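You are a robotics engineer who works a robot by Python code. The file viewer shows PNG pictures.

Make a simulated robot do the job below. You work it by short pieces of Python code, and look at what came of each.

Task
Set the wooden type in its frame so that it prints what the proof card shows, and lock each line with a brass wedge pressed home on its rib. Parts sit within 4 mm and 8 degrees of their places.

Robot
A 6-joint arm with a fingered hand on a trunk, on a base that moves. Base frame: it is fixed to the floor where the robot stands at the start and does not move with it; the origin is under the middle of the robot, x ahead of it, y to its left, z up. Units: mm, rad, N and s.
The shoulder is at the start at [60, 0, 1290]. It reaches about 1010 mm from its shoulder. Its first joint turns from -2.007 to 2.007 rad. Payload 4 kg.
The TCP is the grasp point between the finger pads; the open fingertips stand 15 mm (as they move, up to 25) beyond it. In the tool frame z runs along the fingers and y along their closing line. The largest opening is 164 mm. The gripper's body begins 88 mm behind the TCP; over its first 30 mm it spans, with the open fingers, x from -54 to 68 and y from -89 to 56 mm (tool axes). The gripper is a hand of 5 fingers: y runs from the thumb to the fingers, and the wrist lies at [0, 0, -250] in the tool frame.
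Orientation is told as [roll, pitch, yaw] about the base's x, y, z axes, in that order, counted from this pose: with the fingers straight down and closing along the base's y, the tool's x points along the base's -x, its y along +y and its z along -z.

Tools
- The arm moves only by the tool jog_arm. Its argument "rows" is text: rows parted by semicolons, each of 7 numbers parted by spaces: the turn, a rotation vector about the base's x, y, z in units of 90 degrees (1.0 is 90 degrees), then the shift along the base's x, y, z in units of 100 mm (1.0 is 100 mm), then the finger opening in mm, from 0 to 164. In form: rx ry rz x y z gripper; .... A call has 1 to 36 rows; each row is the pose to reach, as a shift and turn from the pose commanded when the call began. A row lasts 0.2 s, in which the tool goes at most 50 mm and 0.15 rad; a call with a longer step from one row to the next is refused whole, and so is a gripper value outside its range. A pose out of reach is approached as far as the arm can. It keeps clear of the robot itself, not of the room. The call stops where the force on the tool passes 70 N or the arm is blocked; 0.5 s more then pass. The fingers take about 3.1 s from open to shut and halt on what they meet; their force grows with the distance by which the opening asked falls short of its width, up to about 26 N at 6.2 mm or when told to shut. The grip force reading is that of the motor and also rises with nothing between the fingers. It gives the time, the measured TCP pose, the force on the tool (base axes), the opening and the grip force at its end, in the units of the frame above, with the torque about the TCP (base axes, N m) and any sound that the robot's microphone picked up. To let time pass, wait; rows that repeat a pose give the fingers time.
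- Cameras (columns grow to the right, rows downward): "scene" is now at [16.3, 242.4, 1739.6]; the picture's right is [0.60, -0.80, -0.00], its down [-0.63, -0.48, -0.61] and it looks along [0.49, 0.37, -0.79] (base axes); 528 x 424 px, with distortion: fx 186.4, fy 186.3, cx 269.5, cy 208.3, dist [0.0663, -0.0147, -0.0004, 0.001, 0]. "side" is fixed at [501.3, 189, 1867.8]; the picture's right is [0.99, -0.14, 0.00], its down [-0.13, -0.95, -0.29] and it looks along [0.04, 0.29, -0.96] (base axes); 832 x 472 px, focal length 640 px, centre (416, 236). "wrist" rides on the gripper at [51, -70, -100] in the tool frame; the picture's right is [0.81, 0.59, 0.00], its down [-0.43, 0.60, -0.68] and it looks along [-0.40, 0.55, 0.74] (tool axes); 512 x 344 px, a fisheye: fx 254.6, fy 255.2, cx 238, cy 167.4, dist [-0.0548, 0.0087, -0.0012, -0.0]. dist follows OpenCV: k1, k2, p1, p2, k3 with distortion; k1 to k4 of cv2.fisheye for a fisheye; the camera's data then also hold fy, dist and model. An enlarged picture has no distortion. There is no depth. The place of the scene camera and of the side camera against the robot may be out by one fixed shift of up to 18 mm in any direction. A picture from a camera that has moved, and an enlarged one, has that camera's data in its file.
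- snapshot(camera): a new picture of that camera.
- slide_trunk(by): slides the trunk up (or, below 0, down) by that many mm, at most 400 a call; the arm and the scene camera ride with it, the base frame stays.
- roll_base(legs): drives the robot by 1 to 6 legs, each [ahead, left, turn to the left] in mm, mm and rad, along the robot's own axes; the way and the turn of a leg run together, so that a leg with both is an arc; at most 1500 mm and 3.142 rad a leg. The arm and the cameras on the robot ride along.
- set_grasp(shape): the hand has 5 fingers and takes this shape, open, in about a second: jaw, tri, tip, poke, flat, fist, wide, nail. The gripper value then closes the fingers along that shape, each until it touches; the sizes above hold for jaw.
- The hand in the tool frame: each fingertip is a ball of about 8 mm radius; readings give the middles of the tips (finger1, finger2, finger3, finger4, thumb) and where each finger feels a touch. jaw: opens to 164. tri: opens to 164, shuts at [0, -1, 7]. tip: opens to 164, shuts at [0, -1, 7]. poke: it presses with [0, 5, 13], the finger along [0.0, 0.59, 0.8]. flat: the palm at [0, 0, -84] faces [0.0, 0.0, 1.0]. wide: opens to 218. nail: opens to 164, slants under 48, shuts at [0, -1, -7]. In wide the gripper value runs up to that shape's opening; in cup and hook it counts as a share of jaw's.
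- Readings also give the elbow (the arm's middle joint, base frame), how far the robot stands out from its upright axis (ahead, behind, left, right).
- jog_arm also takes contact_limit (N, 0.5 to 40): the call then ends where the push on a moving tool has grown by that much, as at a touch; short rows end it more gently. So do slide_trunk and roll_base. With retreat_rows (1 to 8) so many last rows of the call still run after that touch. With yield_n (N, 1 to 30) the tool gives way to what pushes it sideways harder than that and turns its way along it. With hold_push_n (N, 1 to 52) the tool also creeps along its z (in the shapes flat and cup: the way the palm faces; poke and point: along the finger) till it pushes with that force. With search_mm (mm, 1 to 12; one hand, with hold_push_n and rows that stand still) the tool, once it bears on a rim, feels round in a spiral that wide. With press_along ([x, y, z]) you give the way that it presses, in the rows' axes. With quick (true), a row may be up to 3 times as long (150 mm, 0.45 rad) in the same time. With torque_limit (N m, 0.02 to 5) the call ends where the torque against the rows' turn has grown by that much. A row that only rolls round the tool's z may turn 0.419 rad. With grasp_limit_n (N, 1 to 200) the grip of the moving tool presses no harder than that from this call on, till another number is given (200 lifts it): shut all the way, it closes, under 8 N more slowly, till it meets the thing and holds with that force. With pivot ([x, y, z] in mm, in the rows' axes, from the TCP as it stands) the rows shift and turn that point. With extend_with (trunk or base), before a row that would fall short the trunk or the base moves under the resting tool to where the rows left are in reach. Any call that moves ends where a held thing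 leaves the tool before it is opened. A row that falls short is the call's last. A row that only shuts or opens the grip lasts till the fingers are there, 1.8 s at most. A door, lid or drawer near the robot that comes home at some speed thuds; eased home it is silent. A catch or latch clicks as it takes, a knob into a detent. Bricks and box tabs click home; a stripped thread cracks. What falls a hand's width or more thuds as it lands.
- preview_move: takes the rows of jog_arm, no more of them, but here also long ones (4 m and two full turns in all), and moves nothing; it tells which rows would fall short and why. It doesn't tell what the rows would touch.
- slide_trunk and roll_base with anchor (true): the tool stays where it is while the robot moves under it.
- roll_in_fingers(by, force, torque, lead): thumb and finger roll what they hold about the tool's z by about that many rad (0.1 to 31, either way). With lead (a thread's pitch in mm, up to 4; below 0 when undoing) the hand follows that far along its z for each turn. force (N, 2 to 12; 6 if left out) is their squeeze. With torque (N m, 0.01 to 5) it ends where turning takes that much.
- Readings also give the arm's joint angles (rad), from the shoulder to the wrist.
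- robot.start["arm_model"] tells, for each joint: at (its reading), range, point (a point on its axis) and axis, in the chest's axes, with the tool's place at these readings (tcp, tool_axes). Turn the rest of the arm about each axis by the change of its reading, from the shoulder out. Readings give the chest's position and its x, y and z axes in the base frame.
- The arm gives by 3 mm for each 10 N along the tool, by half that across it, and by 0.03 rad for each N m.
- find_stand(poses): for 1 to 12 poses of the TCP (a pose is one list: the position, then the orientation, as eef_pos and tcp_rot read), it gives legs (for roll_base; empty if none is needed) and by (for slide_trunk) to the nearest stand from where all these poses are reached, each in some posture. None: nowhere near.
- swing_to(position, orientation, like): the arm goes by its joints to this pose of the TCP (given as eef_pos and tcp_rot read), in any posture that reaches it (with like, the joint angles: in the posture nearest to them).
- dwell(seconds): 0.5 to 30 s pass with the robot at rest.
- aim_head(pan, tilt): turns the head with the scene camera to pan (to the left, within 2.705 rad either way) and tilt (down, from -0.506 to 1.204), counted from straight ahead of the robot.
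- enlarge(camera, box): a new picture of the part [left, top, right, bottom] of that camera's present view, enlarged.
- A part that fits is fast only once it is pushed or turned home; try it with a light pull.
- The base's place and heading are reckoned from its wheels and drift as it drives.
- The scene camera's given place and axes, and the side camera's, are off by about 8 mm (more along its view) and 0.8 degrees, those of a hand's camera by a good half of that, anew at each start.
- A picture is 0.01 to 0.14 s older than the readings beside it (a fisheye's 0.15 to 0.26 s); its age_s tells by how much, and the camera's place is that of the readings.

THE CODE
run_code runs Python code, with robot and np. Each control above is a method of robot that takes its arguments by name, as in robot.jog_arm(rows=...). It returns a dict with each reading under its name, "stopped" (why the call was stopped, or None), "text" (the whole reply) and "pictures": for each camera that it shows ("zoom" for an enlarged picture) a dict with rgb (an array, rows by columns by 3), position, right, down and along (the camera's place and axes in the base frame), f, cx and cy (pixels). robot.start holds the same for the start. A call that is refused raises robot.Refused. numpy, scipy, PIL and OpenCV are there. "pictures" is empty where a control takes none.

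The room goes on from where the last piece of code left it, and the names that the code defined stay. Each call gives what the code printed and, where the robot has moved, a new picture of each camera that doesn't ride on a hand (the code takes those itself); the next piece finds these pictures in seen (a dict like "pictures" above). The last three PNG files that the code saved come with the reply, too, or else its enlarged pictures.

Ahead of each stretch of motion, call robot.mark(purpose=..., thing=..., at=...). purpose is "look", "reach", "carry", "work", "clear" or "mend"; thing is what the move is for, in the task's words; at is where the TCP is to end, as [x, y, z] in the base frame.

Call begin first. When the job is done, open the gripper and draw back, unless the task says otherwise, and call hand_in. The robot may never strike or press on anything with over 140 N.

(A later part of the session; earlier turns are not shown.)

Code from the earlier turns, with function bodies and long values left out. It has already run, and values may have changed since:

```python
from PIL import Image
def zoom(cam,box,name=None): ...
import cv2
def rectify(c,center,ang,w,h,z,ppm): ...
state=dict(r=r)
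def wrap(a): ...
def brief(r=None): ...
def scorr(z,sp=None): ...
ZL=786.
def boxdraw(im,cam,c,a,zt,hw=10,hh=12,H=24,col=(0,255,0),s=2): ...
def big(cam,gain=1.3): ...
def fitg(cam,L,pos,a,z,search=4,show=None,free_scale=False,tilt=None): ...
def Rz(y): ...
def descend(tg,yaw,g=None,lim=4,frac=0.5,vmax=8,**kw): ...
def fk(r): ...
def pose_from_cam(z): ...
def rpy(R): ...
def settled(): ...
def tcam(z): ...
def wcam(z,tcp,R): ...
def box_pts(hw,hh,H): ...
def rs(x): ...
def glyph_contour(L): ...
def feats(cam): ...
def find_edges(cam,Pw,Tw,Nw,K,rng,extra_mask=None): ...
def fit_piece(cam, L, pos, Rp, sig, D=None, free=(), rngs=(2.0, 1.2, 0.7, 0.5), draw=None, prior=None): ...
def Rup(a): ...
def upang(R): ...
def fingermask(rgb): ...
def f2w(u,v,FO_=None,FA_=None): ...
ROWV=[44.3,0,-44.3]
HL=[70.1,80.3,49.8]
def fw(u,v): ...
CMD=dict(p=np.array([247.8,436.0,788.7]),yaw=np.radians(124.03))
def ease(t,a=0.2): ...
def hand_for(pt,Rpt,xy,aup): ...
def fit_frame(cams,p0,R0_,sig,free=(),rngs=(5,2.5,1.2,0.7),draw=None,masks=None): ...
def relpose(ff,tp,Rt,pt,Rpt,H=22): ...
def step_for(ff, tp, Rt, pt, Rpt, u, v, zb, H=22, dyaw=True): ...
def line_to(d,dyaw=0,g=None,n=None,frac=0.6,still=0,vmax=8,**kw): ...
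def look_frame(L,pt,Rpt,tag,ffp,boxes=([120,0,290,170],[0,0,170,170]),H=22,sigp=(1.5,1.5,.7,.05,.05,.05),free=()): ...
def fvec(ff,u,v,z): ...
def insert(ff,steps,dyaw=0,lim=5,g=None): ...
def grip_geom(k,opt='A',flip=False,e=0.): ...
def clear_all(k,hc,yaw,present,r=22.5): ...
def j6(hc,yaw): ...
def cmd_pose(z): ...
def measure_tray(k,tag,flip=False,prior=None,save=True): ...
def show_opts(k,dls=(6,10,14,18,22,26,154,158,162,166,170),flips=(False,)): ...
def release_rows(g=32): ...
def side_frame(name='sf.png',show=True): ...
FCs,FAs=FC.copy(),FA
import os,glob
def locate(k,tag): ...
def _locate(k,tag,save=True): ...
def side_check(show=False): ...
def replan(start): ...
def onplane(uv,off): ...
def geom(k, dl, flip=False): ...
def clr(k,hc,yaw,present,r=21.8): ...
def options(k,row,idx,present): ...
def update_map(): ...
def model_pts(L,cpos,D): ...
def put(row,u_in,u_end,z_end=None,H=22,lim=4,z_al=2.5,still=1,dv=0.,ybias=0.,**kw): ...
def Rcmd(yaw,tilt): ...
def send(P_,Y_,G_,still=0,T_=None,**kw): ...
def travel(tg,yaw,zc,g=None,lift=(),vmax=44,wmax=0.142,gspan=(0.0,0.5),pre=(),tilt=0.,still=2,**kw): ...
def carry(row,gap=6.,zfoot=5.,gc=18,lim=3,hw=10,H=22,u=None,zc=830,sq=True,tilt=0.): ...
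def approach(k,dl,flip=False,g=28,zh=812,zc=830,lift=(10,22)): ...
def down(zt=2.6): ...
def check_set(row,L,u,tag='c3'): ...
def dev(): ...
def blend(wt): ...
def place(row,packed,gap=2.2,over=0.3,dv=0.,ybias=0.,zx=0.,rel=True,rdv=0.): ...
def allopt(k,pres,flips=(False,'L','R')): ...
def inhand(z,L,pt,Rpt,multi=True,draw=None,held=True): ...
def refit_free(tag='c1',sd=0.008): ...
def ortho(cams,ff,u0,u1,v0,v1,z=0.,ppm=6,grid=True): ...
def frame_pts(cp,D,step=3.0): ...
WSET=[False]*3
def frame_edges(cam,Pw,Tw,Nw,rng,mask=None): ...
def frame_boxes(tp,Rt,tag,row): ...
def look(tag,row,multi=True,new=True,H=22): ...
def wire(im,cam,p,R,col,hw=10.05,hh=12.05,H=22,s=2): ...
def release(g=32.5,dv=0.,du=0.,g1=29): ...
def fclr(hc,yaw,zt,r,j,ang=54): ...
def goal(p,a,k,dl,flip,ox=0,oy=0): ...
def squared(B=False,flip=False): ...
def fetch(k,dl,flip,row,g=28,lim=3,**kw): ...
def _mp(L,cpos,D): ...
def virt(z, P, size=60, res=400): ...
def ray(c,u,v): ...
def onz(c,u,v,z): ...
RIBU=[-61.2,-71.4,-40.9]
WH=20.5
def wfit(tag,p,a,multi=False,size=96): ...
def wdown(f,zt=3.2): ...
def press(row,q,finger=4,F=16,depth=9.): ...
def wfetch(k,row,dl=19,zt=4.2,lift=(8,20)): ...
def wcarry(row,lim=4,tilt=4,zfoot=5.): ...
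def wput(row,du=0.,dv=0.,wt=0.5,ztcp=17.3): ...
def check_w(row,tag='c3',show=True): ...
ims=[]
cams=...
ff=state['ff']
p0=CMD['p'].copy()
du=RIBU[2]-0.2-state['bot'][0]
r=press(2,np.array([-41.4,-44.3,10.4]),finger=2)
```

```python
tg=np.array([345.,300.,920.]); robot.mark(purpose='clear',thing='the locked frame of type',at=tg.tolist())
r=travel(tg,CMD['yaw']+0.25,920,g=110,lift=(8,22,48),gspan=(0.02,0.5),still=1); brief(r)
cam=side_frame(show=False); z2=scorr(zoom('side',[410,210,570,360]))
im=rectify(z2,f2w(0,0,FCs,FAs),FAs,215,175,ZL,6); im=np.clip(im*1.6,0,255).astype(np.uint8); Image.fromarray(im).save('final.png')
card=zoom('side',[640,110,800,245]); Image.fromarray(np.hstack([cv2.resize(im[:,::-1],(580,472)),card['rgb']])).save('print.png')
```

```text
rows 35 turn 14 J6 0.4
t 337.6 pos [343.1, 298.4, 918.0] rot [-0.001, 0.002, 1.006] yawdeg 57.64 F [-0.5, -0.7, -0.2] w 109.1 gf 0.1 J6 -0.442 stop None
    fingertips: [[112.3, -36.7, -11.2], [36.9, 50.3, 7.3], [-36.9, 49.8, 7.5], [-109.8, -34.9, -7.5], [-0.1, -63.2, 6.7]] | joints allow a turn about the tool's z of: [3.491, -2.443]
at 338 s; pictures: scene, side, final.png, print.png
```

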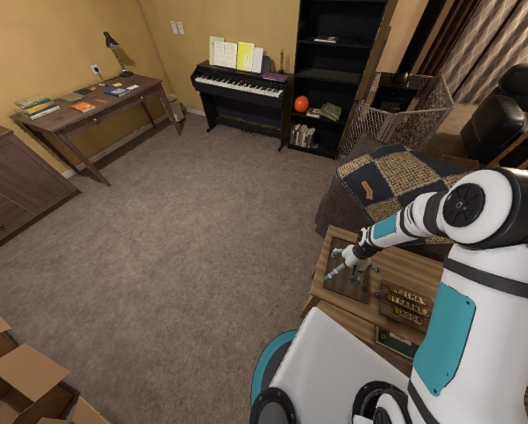

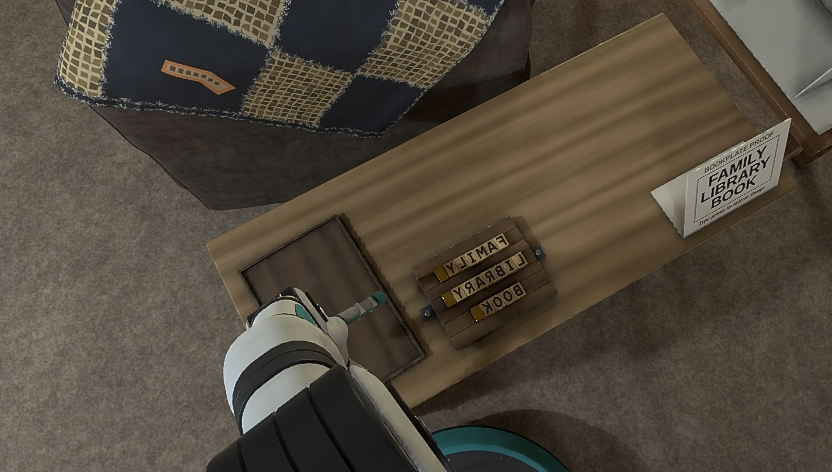

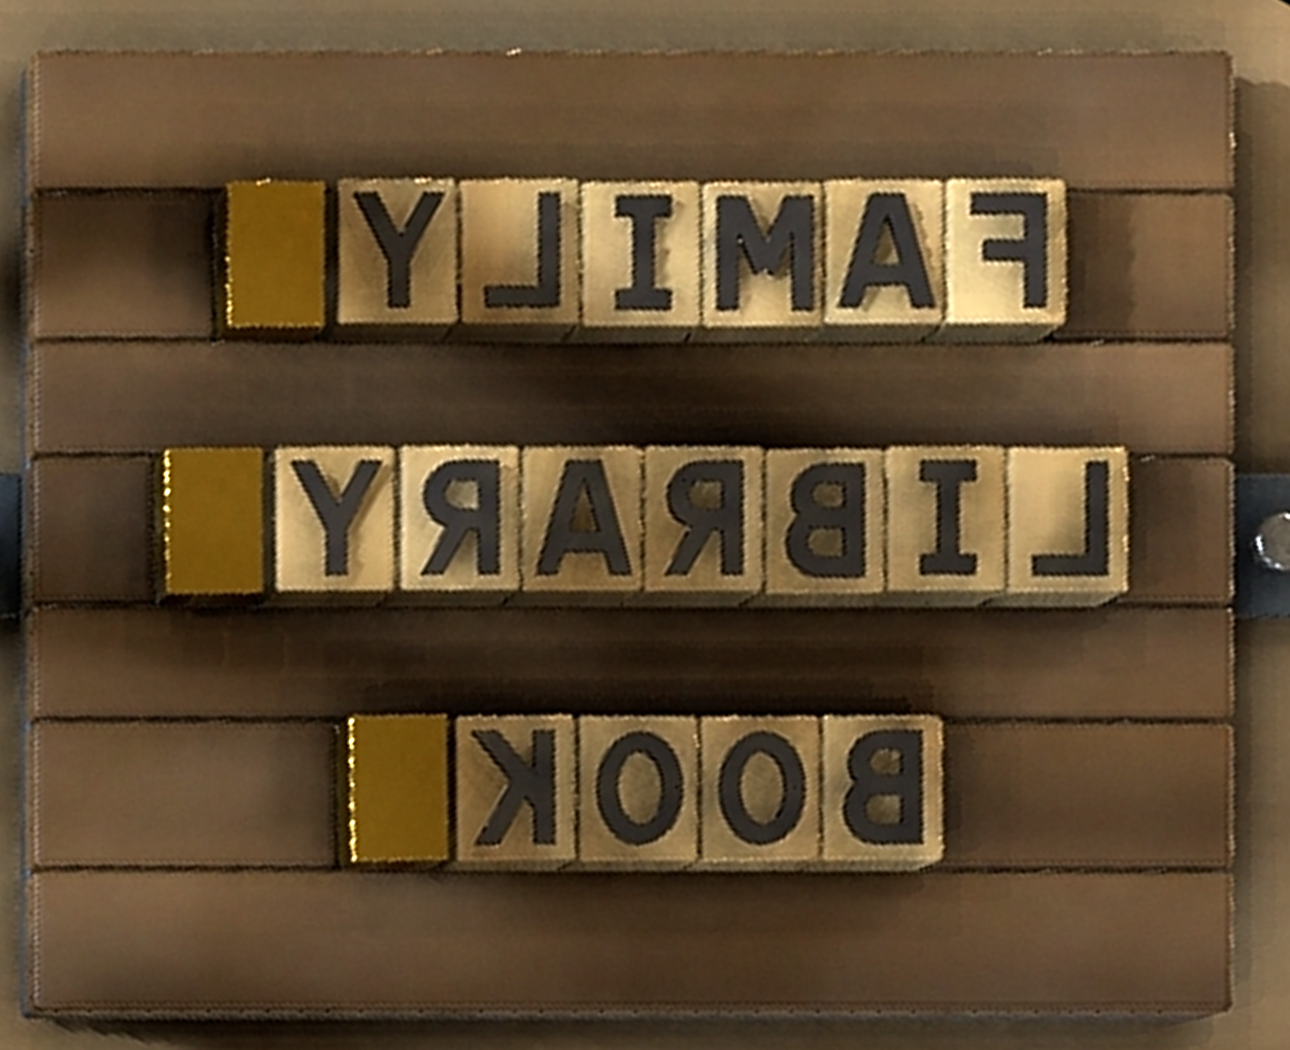

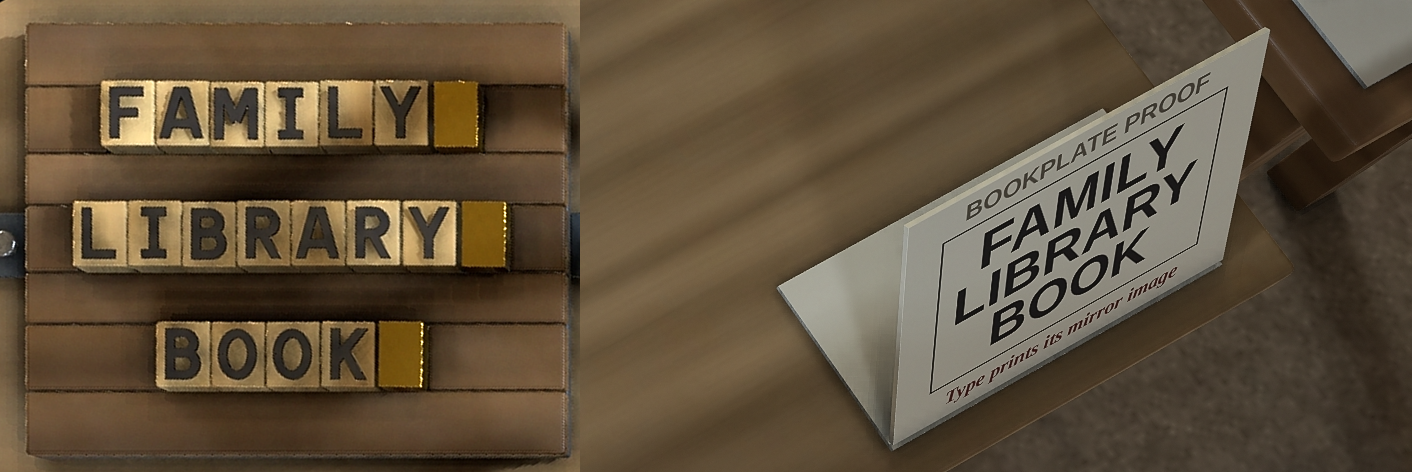

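```python
cam=scorr(zoom('side',[425,222,545,330])); ex=np.array([np.cos(FAs),np.sin(FAs)]); ey=np.array([-ex[1],ex[0]]); o=f2w(0,0,FCs,FAs)
for r_,word in enumerate(('FAMILY','LIBRARY','BOOK')):
    out=[]
    for i,L in enumerate(word):
        u=HL[r_]-10.15-20.3*i; c=f2w(u,ROWV[r_],FCs,FAs); p,a1,s,q,vis=fitg(cam,L,c,FAs+np.pi/2,ZL,search=1.6)
        out.append('%s du%.1f dv%.1f %.1f° q%.2f'%(L,(p-c)@ex,(p-c)@ey,np.degrees(wrap(a1-FAs-np.pi/2)),q))
    f=fit_piece(cam,'W',[*f2w(RIBU[r_],ROWV[r_],FCs,FAs),ZL-2],Rup(FAs+np.pi/2),[2,2,.01,.001,.001,.05]); d=f['p'][:2]-f2w(RIBU[r_],ROWV[r_],FCs,FAs)
    print(out,'wedge du%.1f dv%.1f %.1f°'%(d@ex,d@ey,np.degrees(wrap(upang(f['R'])-FAs-np.pi/2))))
```

```text
['F du0.7 dv1.6 0.0° q0.86', 'A du0.7 dv1.4 -0.2° q0.91', 'M du0.6 dv0.9 -0.3° q0.89', 'I du0.7 dv1.1 0.1° q0.86', 'L du0.9 dv1.8 0.1° q0.79', 'Y du0.6 dv2.1 0.4° q0.75'] wedge du0.2 dv1.2 -0.0°
['L du0.7 dv1.1 0.0° q0.86', 'I du0.7 dv1.3 -0.0° q0.84', 'B du0.6 dv0.8 -0.8° q0.84', 'R du0.7 dv1.0 -0.6° q0.83', 'A du0.9 dv1.1 0.1° q0.85', 'R du0.7 dv1.1 -0.7° q0.85', 'Y du0.2 dv1.4 -0.2° q0.89'] wedge du-0.4 dv0.7 0.6°
['B du0.1 dv0.5 0.7° q0.86', 'O du0.3 dv0.5 2.3° q0.83', 'O du0.2 dv0.5 1.7° q0.81', 'K du-0.4 dv0.6 0.7° q0.85'] wedge du-0.1 dv0.4 0.7°
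at 338 s; pictures: 836_zoom.png
```

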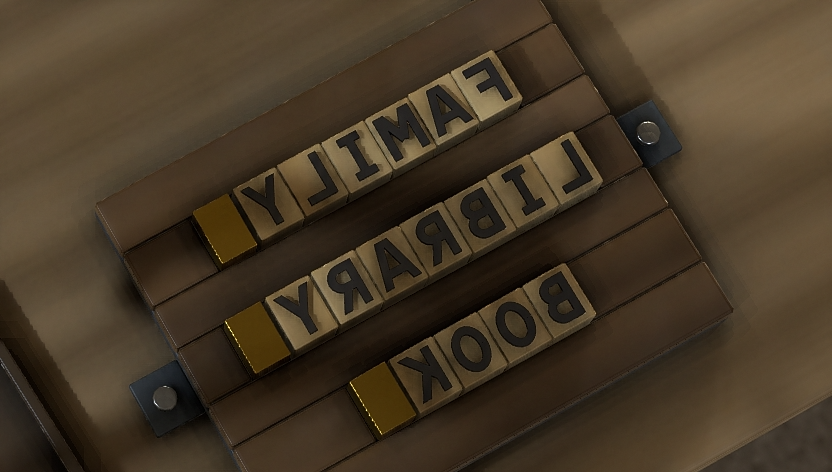

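Request:
hand_in()

```text
Handed in.
```

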